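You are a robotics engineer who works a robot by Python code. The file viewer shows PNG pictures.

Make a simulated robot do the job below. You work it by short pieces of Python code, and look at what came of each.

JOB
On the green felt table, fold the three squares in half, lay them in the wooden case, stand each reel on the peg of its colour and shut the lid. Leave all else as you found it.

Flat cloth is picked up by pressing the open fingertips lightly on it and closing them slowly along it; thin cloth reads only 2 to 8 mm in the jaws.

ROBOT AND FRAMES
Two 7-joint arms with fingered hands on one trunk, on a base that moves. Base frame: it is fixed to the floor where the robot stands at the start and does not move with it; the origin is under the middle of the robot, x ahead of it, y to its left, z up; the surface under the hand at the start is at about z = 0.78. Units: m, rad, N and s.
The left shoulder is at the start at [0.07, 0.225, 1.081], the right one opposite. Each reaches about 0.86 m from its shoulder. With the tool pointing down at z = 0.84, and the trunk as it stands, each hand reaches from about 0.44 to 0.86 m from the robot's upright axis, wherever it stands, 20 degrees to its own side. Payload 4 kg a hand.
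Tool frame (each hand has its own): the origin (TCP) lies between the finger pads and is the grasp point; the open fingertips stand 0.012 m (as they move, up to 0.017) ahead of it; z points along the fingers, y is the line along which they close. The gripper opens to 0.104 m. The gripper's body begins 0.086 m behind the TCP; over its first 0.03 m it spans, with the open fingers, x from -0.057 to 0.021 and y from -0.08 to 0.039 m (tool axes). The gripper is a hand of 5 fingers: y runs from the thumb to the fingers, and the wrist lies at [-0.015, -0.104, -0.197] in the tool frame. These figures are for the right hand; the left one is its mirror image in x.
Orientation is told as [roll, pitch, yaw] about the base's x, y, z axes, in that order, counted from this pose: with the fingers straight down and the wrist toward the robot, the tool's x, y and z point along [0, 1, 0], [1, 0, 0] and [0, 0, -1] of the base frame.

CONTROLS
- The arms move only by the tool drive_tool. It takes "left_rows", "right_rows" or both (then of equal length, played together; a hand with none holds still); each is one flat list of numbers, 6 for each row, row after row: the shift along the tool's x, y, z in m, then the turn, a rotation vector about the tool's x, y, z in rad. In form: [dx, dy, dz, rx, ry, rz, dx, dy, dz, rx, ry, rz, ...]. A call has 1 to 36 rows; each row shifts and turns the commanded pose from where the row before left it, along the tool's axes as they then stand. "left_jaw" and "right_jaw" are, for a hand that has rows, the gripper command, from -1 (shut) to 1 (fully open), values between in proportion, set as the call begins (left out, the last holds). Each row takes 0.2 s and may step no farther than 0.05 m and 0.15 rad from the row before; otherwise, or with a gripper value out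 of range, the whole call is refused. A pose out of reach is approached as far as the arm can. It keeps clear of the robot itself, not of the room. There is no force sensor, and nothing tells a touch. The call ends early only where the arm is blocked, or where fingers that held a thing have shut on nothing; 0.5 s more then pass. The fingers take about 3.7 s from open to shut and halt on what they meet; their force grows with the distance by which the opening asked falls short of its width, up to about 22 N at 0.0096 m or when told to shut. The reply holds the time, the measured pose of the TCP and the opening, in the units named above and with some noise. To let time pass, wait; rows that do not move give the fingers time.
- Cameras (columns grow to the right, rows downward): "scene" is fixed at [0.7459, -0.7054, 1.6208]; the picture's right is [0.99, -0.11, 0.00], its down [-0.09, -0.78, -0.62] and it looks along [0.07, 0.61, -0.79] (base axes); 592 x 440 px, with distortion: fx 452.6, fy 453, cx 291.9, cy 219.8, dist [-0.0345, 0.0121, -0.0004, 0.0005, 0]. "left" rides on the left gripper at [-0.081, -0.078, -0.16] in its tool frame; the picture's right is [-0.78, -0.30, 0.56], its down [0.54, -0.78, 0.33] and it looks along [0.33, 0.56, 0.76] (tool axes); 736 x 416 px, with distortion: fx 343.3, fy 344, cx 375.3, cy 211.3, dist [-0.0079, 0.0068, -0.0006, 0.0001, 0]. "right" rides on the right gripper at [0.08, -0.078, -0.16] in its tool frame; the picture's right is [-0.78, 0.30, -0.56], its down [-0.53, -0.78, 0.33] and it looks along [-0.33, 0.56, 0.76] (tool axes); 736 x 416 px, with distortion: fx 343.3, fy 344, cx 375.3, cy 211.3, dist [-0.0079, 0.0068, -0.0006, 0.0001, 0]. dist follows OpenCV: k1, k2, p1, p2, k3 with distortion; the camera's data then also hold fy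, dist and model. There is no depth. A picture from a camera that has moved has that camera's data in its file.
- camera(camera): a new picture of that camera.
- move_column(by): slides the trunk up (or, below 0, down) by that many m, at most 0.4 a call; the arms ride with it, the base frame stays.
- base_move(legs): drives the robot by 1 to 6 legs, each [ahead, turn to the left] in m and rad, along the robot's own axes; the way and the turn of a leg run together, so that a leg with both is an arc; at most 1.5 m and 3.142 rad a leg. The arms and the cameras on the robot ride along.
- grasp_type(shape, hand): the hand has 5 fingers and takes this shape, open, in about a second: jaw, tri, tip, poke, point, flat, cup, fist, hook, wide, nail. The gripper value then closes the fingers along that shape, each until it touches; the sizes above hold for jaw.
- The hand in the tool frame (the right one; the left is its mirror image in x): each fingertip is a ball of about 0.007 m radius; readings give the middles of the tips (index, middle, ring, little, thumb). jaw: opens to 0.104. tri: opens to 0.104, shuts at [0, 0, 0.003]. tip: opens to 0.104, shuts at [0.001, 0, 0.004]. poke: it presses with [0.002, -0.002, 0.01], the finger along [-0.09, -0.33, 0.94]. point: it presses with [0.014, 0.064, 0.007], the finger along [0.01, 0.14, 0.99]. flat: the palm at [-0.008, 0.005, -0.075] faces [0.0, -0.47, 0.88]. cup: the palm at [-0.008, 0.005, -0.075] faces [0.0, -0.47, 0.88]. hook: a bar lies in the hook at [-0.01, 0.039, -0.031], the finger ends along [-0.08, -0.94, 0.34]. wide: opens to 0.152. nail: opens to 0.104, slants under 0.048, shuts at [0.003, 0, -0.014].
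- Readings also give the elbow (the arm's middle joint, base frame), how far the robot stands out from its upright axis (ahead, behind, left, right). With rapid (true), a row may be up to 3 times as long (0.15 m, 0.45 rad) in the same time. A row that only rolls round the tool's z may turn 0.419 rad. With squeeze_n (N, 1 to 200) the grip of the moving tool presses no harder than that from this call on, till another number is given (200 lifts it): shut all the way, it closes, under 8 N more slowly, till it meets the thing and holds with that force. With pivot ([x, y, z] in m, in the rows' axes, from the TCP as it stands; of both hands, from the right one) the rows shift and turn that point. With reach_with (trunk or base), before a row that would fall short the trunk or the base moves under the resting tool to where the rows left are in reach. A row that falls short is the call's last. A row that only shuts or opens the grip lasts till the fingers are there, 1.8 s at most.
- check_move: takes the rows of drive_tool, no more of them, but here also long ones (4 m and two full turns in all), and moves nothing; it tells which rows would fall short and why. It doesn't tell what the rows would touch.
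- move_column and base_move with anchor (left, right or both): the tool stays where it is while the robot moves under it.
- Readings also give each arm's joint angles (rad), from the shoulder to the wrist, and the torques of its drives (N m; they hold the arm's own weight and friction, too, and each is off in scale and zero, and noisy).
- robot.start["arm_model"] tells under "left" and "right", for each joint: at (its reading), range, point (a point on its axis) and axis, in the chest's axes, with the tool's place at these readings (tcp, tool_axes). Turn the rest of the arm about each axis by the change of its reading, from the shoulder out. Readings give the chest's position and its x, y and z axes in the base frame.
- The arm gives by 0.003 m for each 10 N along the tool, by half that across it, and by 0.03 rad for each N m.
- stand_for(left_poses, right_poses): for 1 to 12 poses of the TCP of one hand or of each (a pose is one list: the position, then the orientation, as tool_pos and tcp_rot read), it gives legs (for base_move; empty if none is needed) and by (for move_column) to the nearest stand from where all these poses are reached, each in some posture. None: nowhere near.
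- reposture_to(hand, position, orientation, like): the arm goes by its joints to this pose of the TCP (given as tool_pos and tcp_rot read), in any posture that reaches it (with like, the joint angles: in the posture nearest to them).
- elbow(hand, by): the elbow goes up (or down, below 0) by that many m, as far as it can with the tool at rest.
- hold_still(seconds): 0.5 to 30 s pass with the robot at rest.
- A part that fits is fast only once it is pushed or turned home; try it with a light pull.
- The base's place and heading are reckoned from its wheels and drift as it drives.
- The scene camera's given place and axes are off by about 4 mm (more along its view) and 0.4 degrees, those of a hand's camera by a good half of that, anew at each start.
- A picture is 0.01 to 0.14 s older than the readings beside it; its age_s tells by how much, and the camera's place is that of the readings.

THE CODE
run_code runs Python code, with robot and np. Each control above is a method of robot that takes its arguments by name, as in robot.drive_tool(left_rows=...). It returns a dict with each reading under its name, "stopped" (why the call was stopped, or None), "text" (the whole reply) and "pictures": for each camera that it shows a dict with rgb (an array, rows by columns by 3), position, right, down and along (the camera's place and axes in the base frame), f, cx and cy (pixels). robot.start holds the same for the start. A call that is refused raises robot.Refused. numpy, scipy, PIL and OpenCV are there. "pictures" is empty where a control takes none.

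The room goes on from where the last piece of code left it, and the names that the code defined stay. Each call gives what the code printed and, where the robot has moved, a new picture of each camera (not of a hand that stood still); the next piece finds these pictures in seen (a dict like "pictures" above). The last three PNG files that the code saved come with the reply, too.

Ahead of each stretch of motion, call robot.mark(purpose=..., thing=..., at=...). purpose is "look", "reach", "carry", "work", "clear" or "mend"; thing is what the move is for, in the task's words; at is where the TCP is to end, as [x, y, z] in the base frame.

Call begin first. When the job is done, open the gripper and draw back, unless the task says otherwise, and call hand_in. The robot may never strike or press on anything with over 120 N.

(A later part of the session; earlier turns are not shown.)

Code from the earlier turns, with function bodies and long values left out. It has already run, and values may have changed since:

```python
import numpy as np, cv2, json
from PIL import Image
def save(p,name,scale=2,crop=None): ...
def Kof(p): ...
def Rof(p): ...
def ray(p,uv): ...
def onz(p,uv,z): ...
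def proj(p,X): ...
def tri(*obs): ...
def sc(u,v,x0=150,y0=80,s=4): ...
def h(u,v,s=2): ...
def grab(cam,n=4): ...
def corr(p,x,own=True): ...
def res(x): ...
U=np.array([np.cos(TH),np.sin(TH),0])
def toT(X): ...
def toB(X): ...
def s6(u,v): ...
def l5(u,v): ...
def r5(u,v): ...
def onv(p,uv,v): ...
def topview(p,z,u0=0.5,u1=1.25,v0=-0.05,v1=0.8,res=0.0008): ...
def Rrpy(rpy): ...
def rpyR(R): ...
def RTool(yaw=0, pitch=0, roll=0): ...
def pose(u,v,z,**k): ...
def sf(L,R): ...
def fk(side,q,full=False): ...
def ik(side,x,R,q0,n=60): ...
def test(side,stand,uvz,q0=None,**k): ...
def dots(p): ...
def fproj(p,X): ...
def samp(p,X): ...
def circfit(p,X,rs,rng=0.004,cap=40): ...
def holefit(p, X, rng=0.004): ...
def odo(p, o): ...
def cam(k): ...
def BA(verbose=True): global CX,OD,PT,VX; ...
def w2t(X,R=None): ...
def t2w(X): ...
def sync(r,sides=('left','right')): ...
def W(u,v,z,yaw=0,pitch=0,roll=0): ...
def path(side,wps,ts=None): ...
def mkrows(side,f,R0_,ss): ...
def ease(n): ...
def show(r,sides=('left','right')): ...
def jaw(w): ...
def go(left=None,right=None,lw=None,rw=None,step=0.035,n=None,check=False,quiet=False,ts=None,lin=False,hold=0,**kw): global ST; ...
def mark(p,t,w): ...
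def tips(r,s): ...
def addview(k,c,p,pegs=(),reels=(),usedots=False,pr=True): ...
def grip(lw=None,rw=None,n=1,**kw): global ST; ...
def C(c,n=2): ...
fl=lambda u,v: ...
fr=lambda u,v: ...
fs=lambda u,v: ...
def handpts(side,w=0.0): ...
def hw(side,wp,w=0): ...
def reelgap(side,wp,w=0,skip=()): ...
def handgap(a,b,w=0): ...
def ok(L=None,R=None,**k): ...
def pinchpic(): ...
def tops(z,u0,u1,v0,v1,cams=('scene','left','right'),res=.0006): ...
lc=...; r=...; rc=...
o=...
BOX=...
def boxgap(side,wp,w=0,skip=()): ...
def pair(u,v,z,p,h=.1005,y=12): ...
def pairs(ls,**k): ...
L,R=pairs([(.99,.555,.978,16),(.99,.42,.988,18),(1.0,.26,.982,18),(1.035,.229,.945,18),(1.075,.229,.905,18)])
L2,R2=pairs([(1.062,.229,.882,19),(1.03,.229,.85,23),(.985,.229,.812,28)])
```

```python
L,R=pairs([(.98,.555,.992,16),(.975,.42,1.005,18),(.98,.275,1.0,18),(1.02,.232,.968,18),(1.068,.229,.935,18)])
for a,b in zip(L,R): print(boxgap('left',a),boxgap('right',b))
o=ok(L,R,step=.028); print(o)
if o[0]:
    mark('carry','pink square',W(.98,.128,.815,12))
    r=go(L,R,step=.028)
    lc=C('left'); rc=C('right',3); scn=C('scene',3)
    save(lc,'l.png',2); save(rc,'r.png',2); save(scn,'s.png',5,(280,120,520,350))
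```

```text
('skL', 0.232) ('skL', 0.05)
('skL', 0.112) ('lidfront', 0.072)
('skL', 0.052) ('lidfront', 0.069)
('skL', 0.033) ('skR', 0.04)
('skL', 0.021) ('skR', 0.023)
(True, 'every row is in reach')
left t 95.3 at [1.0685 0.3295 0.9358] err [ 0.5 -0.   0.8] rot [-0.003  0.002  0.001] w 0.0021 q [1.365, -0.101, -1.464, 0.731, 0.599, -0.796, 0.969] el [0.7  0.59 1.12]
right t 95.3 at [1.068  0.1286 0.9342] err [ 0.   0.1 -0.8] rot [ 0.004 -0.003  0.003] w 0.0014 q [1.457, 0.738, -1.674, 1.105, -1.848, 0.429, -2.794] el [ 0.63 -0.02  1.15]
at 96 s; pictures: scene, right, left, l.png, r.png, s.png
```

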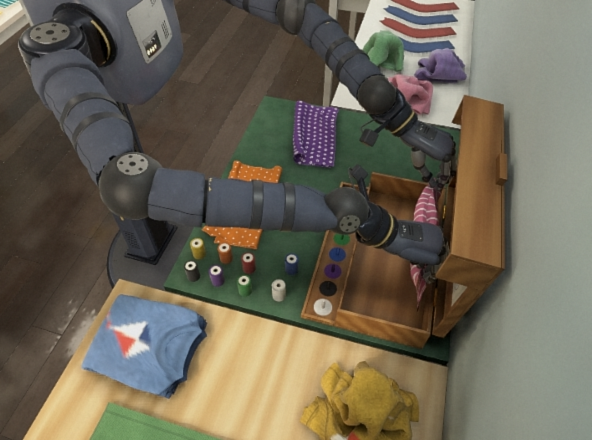

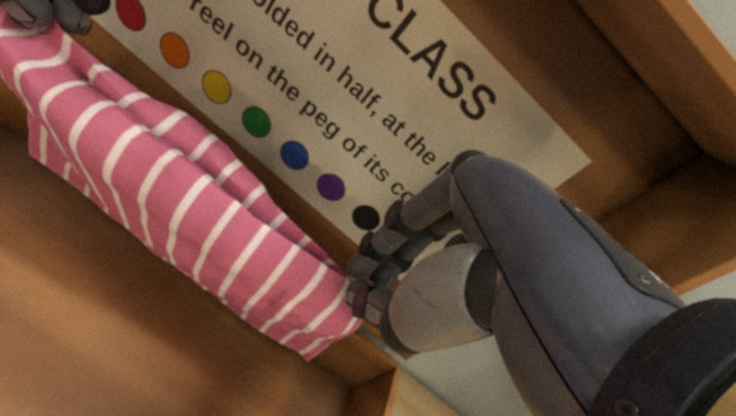

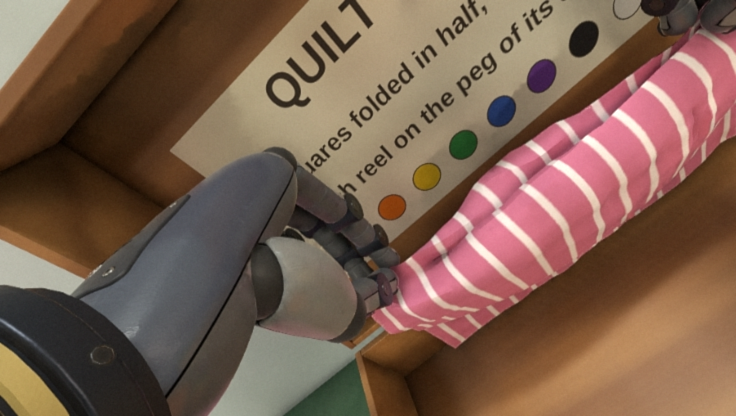

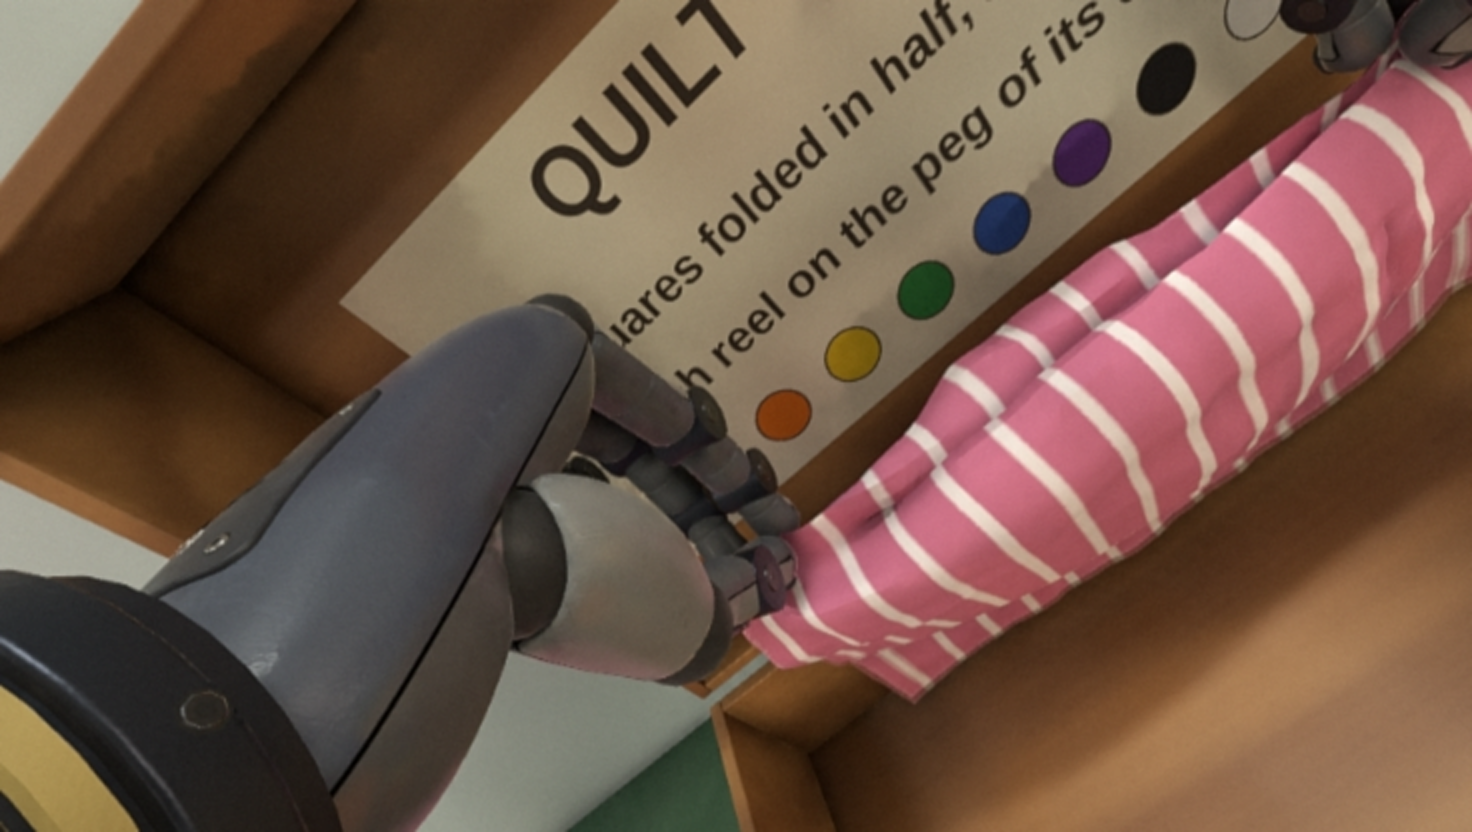

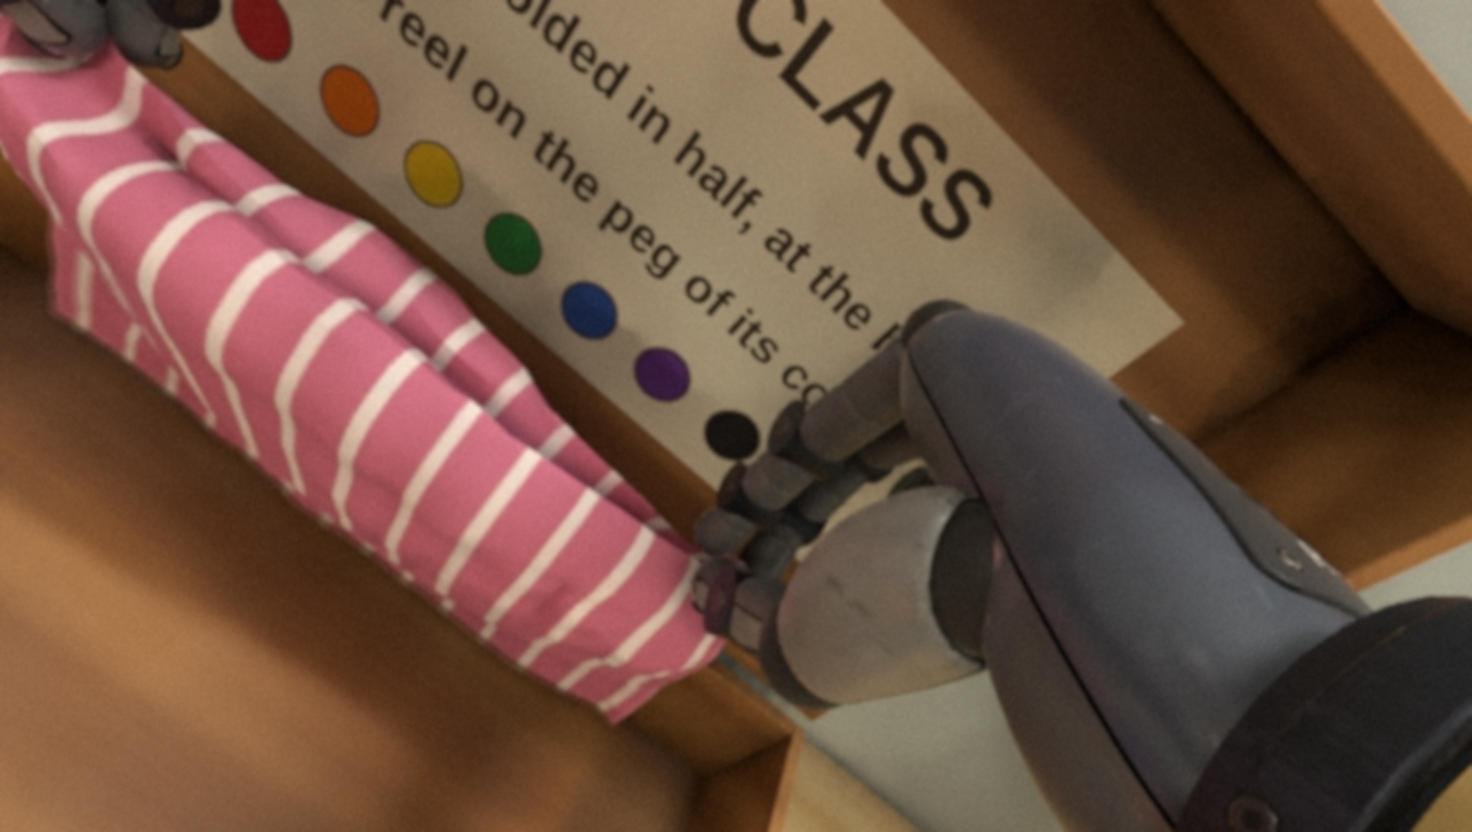

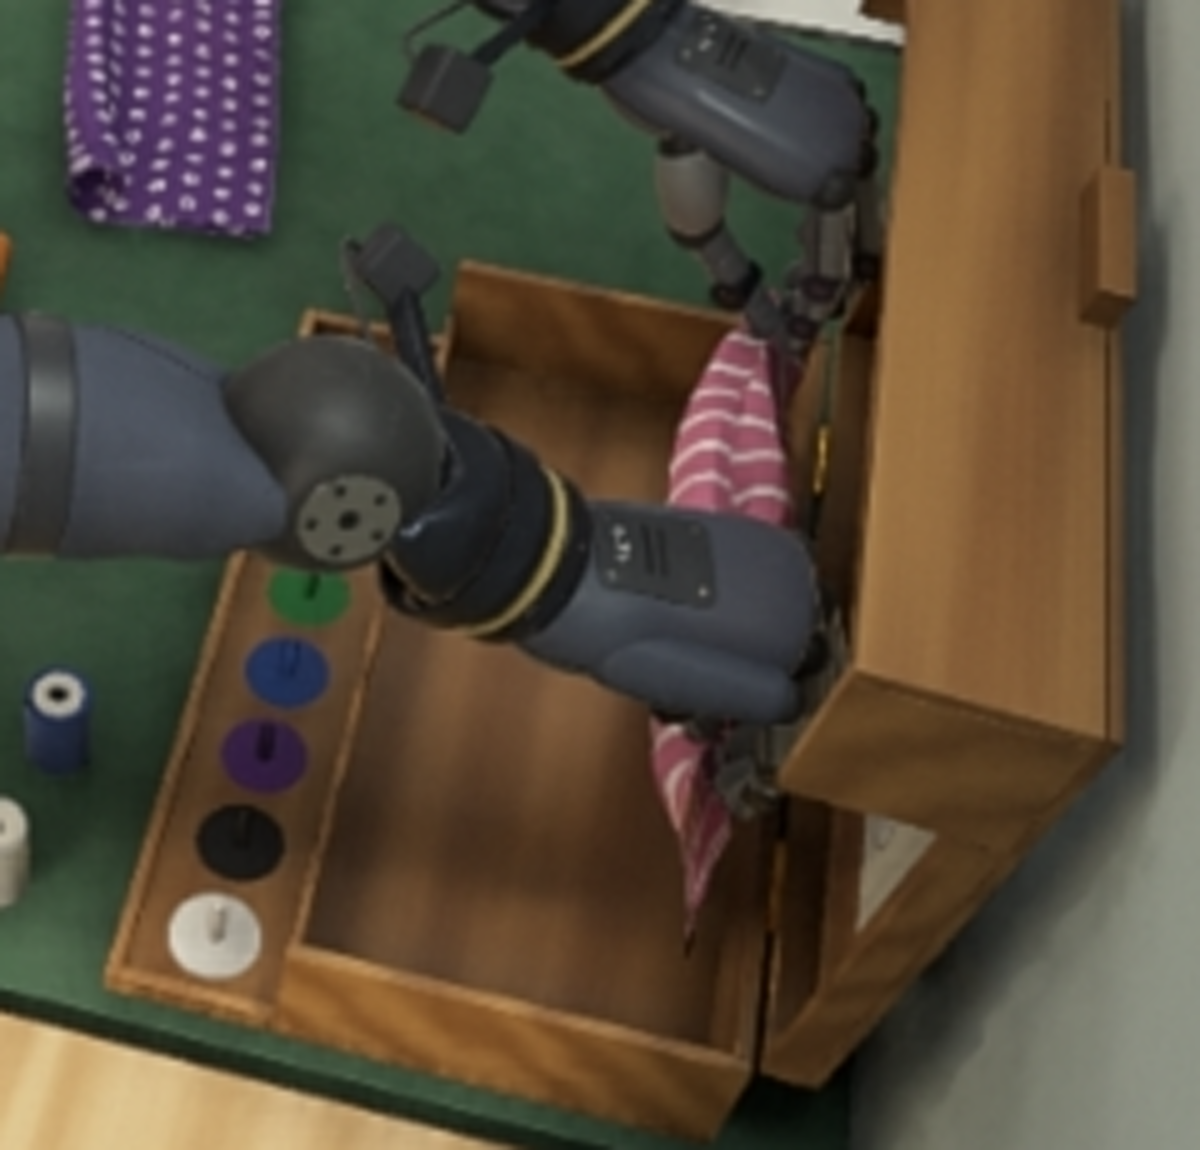

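```python
def onu(p,uv,u):
    o,d=ray(p,uv); return o+d*(u-o@U)/(d@U)
print(toT(onu(cam('r1'),h(843,190),.934)),toT(onu(cam('l1'),h(853,130),.934)),toT(onu(cam('l1'),h(960,50),.934)),toT(onu(cam('r1'),h(700,70),.934)))
for n,o in {'nearL':[(lc,h(916,702)),(rc,h(52,312))],'nearR':[(rc,h(614,724)),(scn,sc(688,948,280,120,5))]}.items():
    X,e=tri(*o); print(n,toT(X),e)
L,R=pairs([(1.066,.229,.912,18),(1.045,.229,.886,19),(1.01,.229,.852,20),(.975,.229,.822,20)])
for a,b in zip(L,R): print(boxgap('left',a,.025),boxgap('right',b,.025))
print(ok(L,R,step=.014))
```

```text
[0.934  0.05   0.8218] [0.934  0.4122 0.8222] [0.934  0.3336 0.8168] [0.934  0.1861 0.8191]
nearL [1.0826 0.3489 0.8004] [array([-0.7, -0.9]), array([-1.2,  0.8])]
nearR [1.0809 0.1011 0.8154] [array([ 0.9, -4.1]), array([-1.5,  0.5])]
('lidtop', 0.017) ('lidtop', 0.017)
('railL', 0.039) ('lidtop', 0.039)
('wallL', 0.035) ('wallR', 0.037)
('front', -0.002) ('front', -0.002)
(True, 'every row is in reach')
at 96 s; pictures: scene
```

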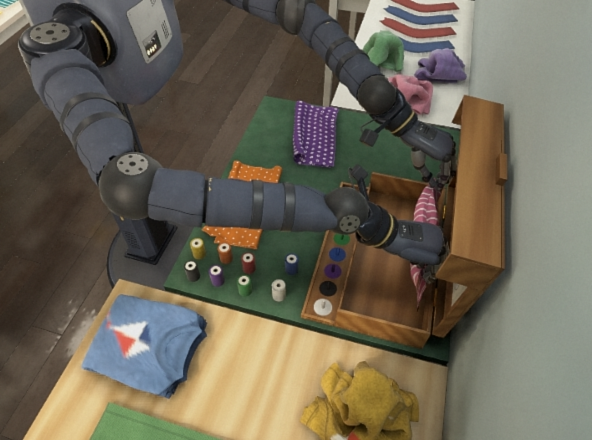

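```python
BOX['front']=((.931,.042,.78),(.937,.414,.822))
L,R=pairs([(1.066,.229,.912,18),(1.043,.229,.886,17),(1.005,.229,.853,14),(.970,.229,.828,10)])
print(boxgap('left',L[-1],0),boxgap('left',L[-1],.018))
o=ok(L,R,step=.014); print(o)
if o[0]:
    r=go(L,R,step=.014)
    tops(.793,.88,1.13,.03,.43)
    save(C('scene',3),'s.png',5,(280,120,520,350))
```

```text
('front', 0.012) ('front', 0.006)
(True, 'every row is in reach')
left t 98.5 at [0.97   0.3296 0.8288] err [0.  0.1 0.8] rot [-0.002 -0.003  0.004] w 0.0021 q [1.192, 0.023, -1.539, 1.084, 0.464, -0.976, 1.187] el [0.69 0.63 1.06]
right t 98.5 at [0.9697 0.1286 0.8277] err [-0.3  0.1 -0.3] rot [-0.002  0.001 -0.   ] w 0.0014 q [1.272, 0.892, -1.667, 1.407, -2.243, 0.483, -2.433] el [ 0.58 -0.05  1.11]
at 99 s; pictures: scene, right, left, s.png
```

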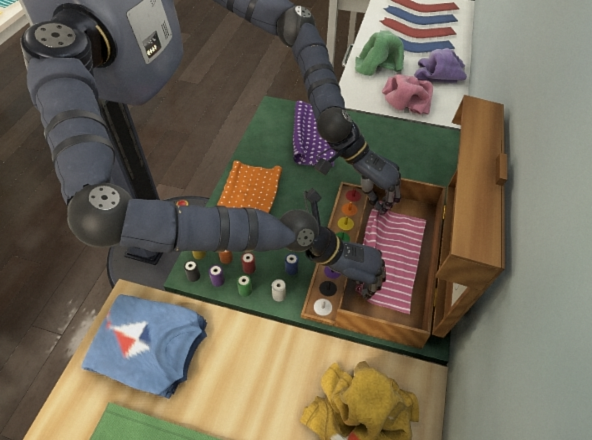

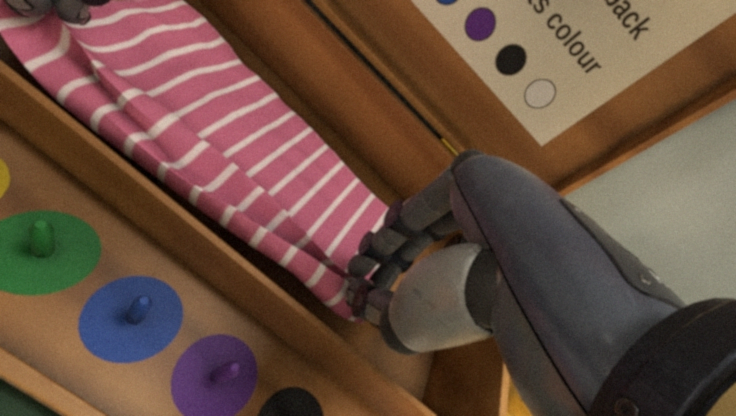

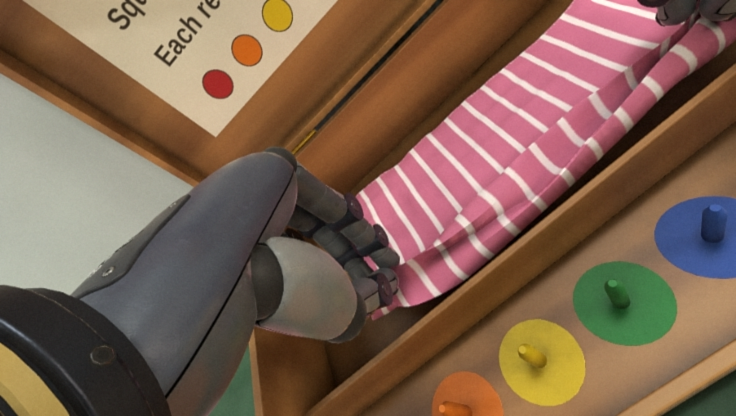

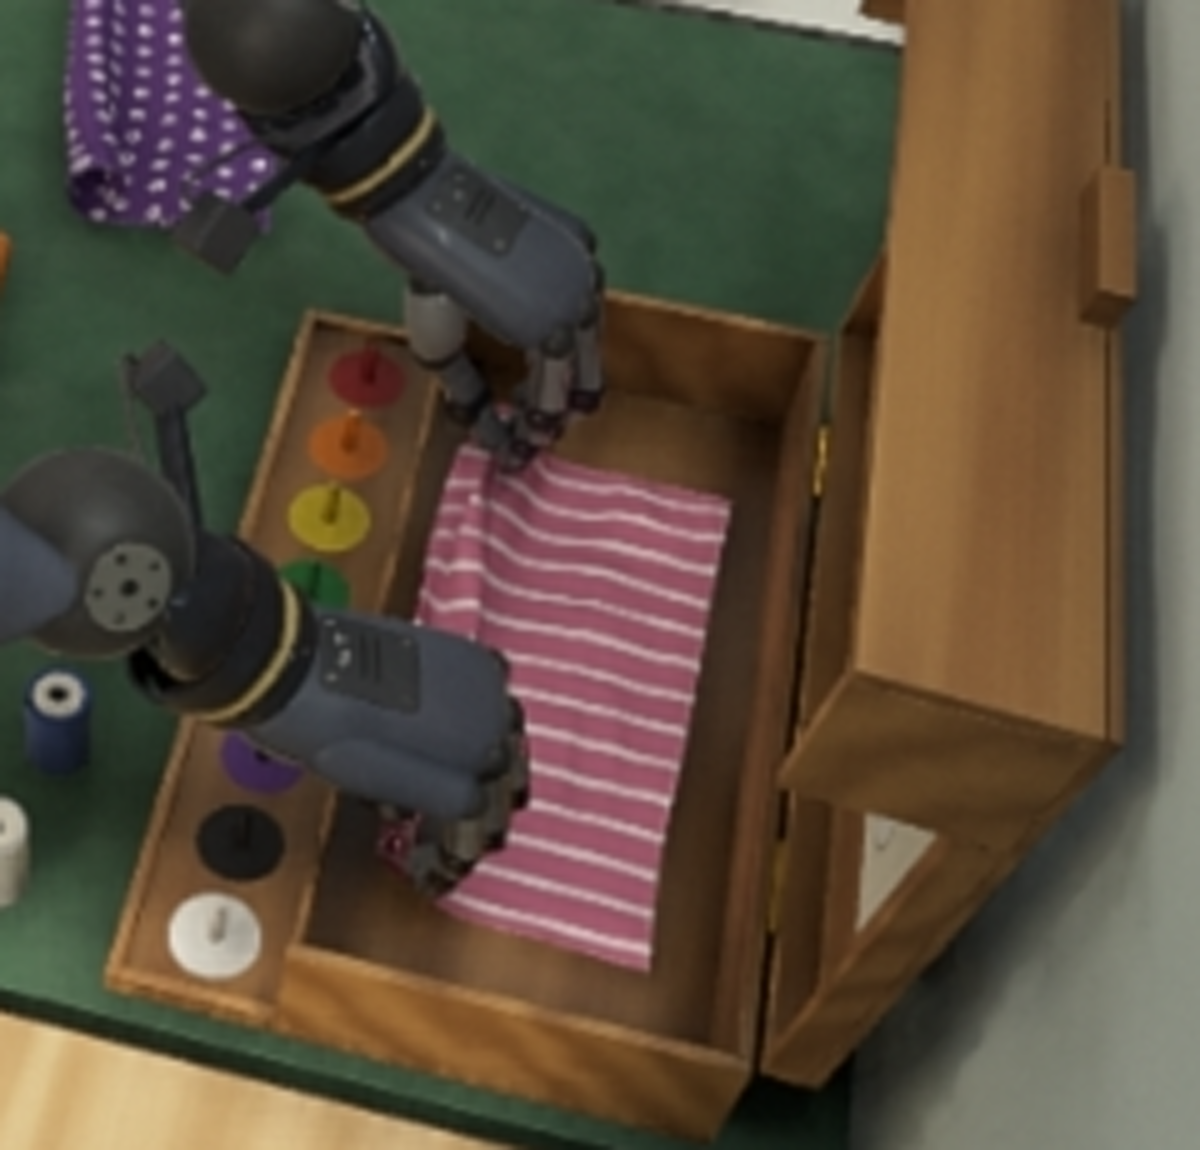

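```python
l3=grab('left',3); r3=grab('right',6)
addview('l3','left',l3,['yellow','green']); addview('r3','right',r3,['green','blue','purple'])
mark('clear','pink square',W(.96,.13,.89,12))
r=grip(.018,.018,squeeze_n=200)
L,R=pairs([(.97,.229,.85,10),(.955,.235,.895,10)])
r=go(L,R,step=.025)
Image.fromarray(np.vstack([topview(C(c),.793,.88,1.13,.03,.43,.0004) for c in('scene','left')])).save('top.png')
save(C('scene',3),'s.png',6,(300,160,480,350))
```

```text
l3 yellow [-1.5 -2.2  0. ] [0.019 8.228]
l3 green [-1.4 -2.2  0. ] [0.019 8.703]
r3 green [-1.4 -2.   0. ] [0.019 5.766]
r3 blue [-1.4 -2.   0. ] [0.019 8.682]
r3 purple [-1.5 -2.1  0. ] [0.019 5.889]
left t 99.6 at [0.9703 0.3296 0.8291] err [0.3 0.1 1.1] rot [-0.002 -0.003  0.004] w 0.0189 q [1.192, 0.021, -1.539, 1.084, 0.464, -0.974, 1.185] el [0.69 0.63 1.06]
right t 99.6 at [0.9698 0.1285 0.828 ] err [-0.2 -0.   0. ] rot [-0.002  0.001 -0.   ] w 0.0177 q [1.274, 0.892, -1.669, 1.405, -2.241, 0.483, -2.435] el [ 0.58 -0.05  1.11]
left t 100.9 at [0.9553 0.3362 0.8953] err [0.3 0.7 0.3] rot [-0.002 -0.003  0.004] w 0.0191 q [1.285, 0.098, -1.501, 1.286, 0.538, -1.127, 1.182] el [0.7  0.65 1.09]
right t 100.9 at [0.9549 0.1346 0.8945] err [-0.1  0.1 -0.5] rot [-0.002 -0.001 -0.002] w 0.0179 q [1.382, 0.977, -1.642, 1.576, -2.185, 0.625, -2.443] el [ 0.57 -0.07  1.14]
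at 101 s; pictures: scene, right, left, top.png, s.png
```

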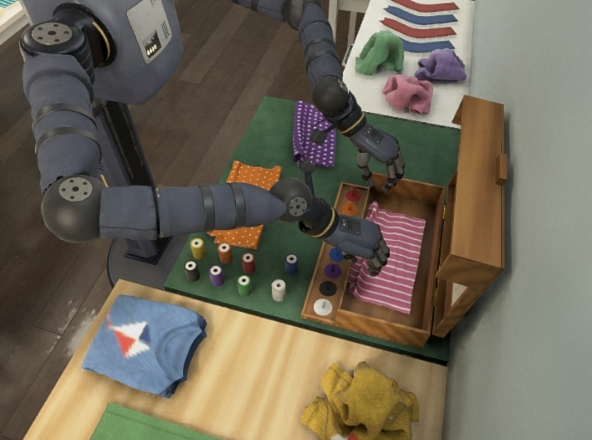

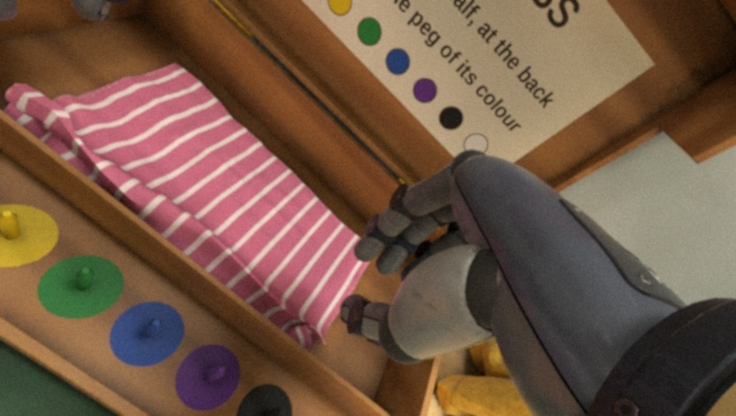

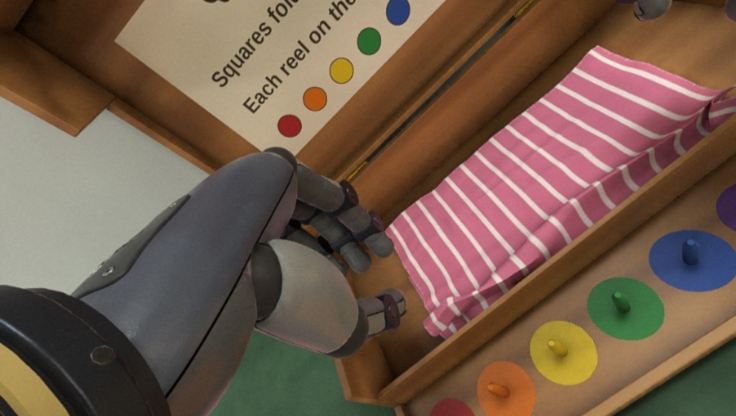

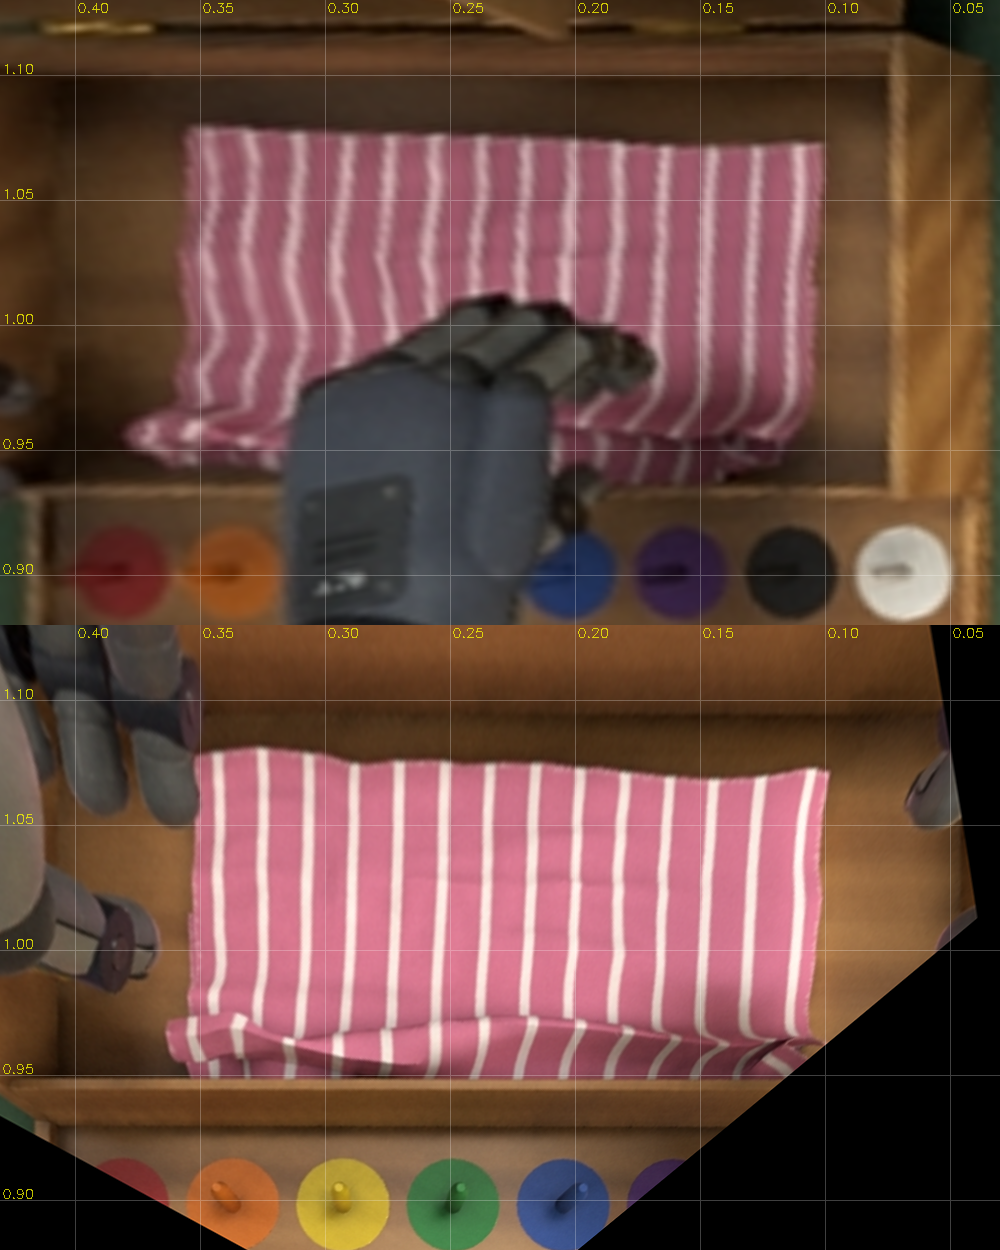

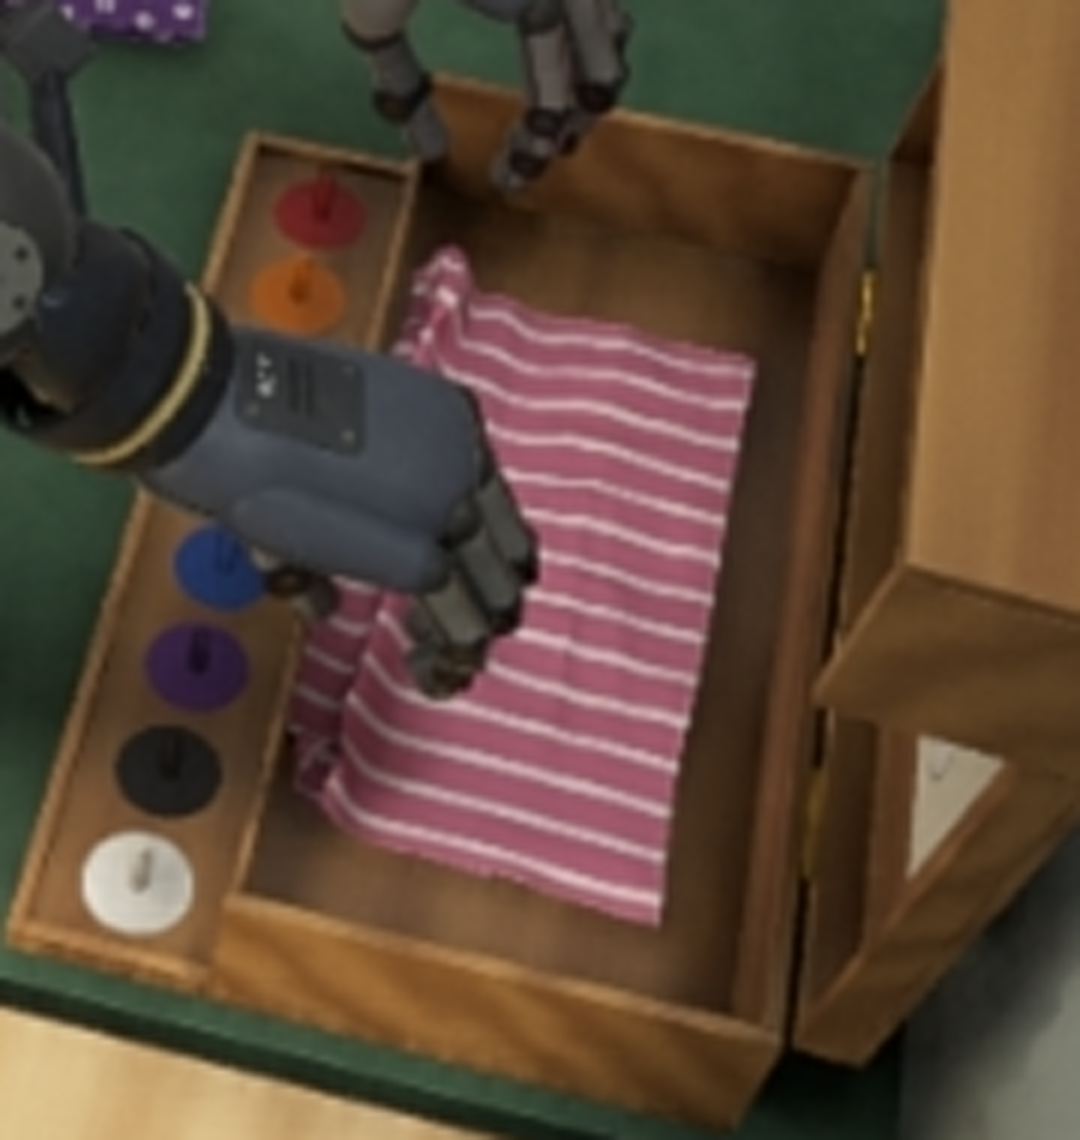

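```python
lc=C('left',4); rc=C('right',8); scn=C('scene',8)
save(np.hstack([lc['rgb'][20:150,570:736],lc['rgb'][210:340,360:526]]),'l.png',5)
save(np.hstack([rc['rgb'][40:170,0:200],rc['rgb'][220:350,230:400]]),'r.png',4.5)
Image.fromarray(np.vstack([topview(c,.793,.92,1.1,.06,.40,.0003) for c in(scn,rc)])).save('top.png')
```

```text
at 101 s; pictures: l.png, r.png, top.png
```

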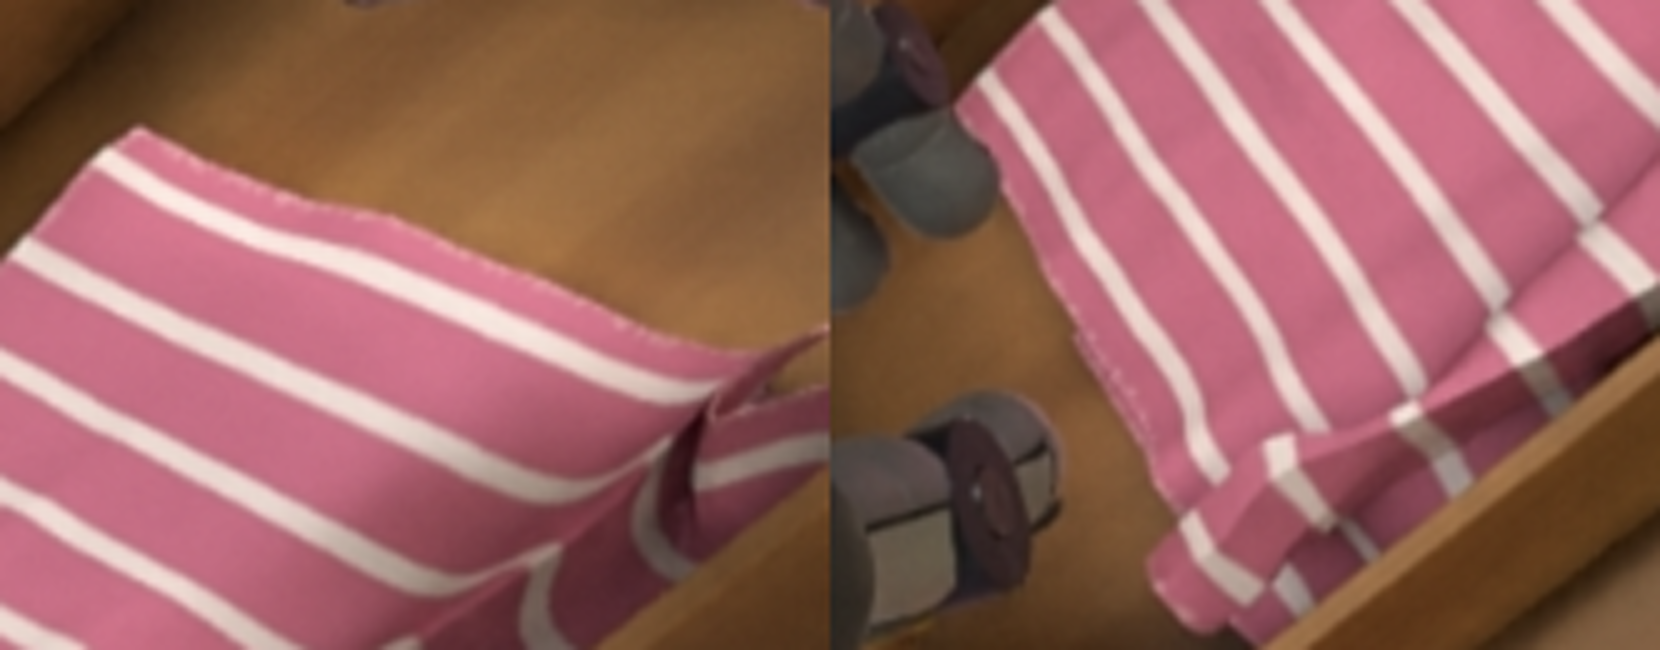

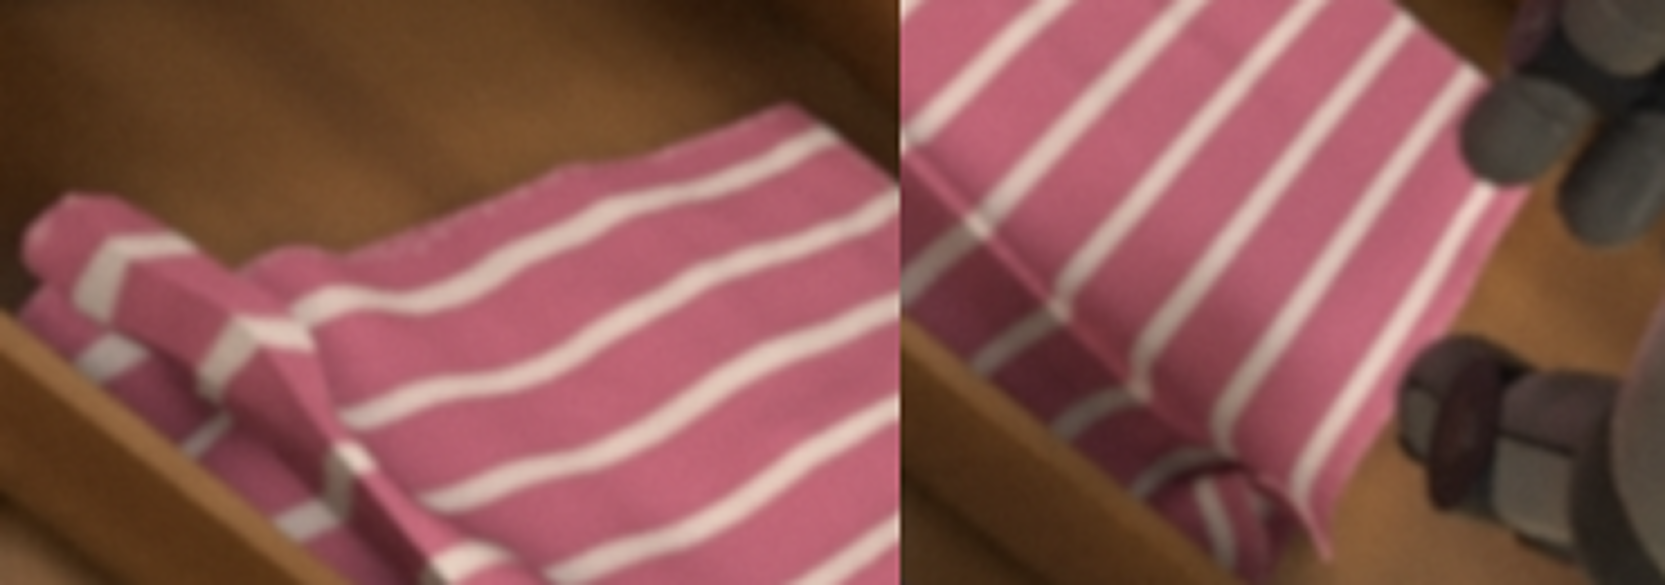

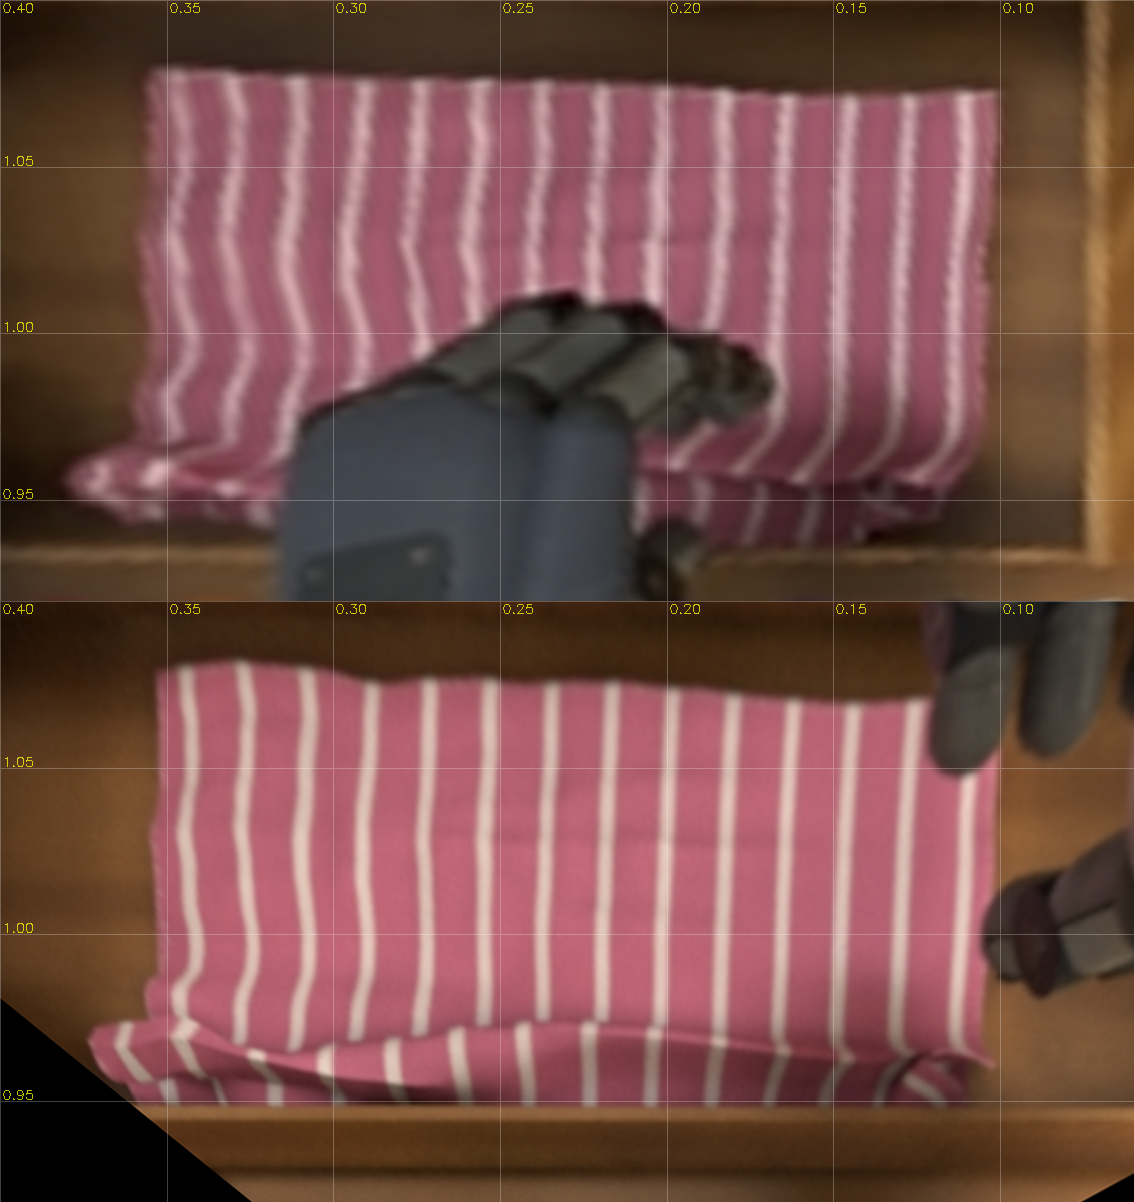

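```python
for n,(a,b) in {'1':((432,313),(27.8,95.6)),'2':((450,298),(54.4,111.6)),'3':((475,292),(76.7,140)),'12':((682,129.6),(283.3,305.6)),'13':((704.4,108),(302.2,318.9)),'14':((714,97),(318.9,332.2)),'cornerR':((597.5,45),(369,259)),'cornerL':((385,230),(175,63))}.items():
    X,e=tri((lc,a),(rc,b)); print(n,toT(X),e)
save(lc,'l.png',4.5,(400,70,736,350)); save(rc,'r.png',4.5,(0,70,340,360))
```

```text
1 [0.9528 0.3425 0.8238] [array([2.2, 2.3]), array([ 3.1, -2.6])]
2 [0.9512 0.3249 0.8292] [array([1.1, 1.2]), array([ 1.5, -1.3])]
3 [0.9504 0.3105 0.8185] [array([-0.2, -0.2]), array([-0.3,  0.2])]
12 [0.9524 0.1498 0.8126] [array([-1.6, -1.2]), array([-1.1,  1.3])]
13 [0.9535 0.1333 0.8134] [array([-1.2, -0.8]), array([-0.7,  0.9])]
14 [0.9662 0.1099 0.7908] [array([0.2, 0.1]), array([ 0.1, -0.1])]
cornerR [1.0594 0.1035 0.7976] [array([5.2, 3.3]), array([ 2.8, -4.4])]
cornerL [1.0738 0.3497 0.7971] [array([-0., -0.]), array([-0.,  0.])]
at 101 s; pictures: l.png, r.png
```

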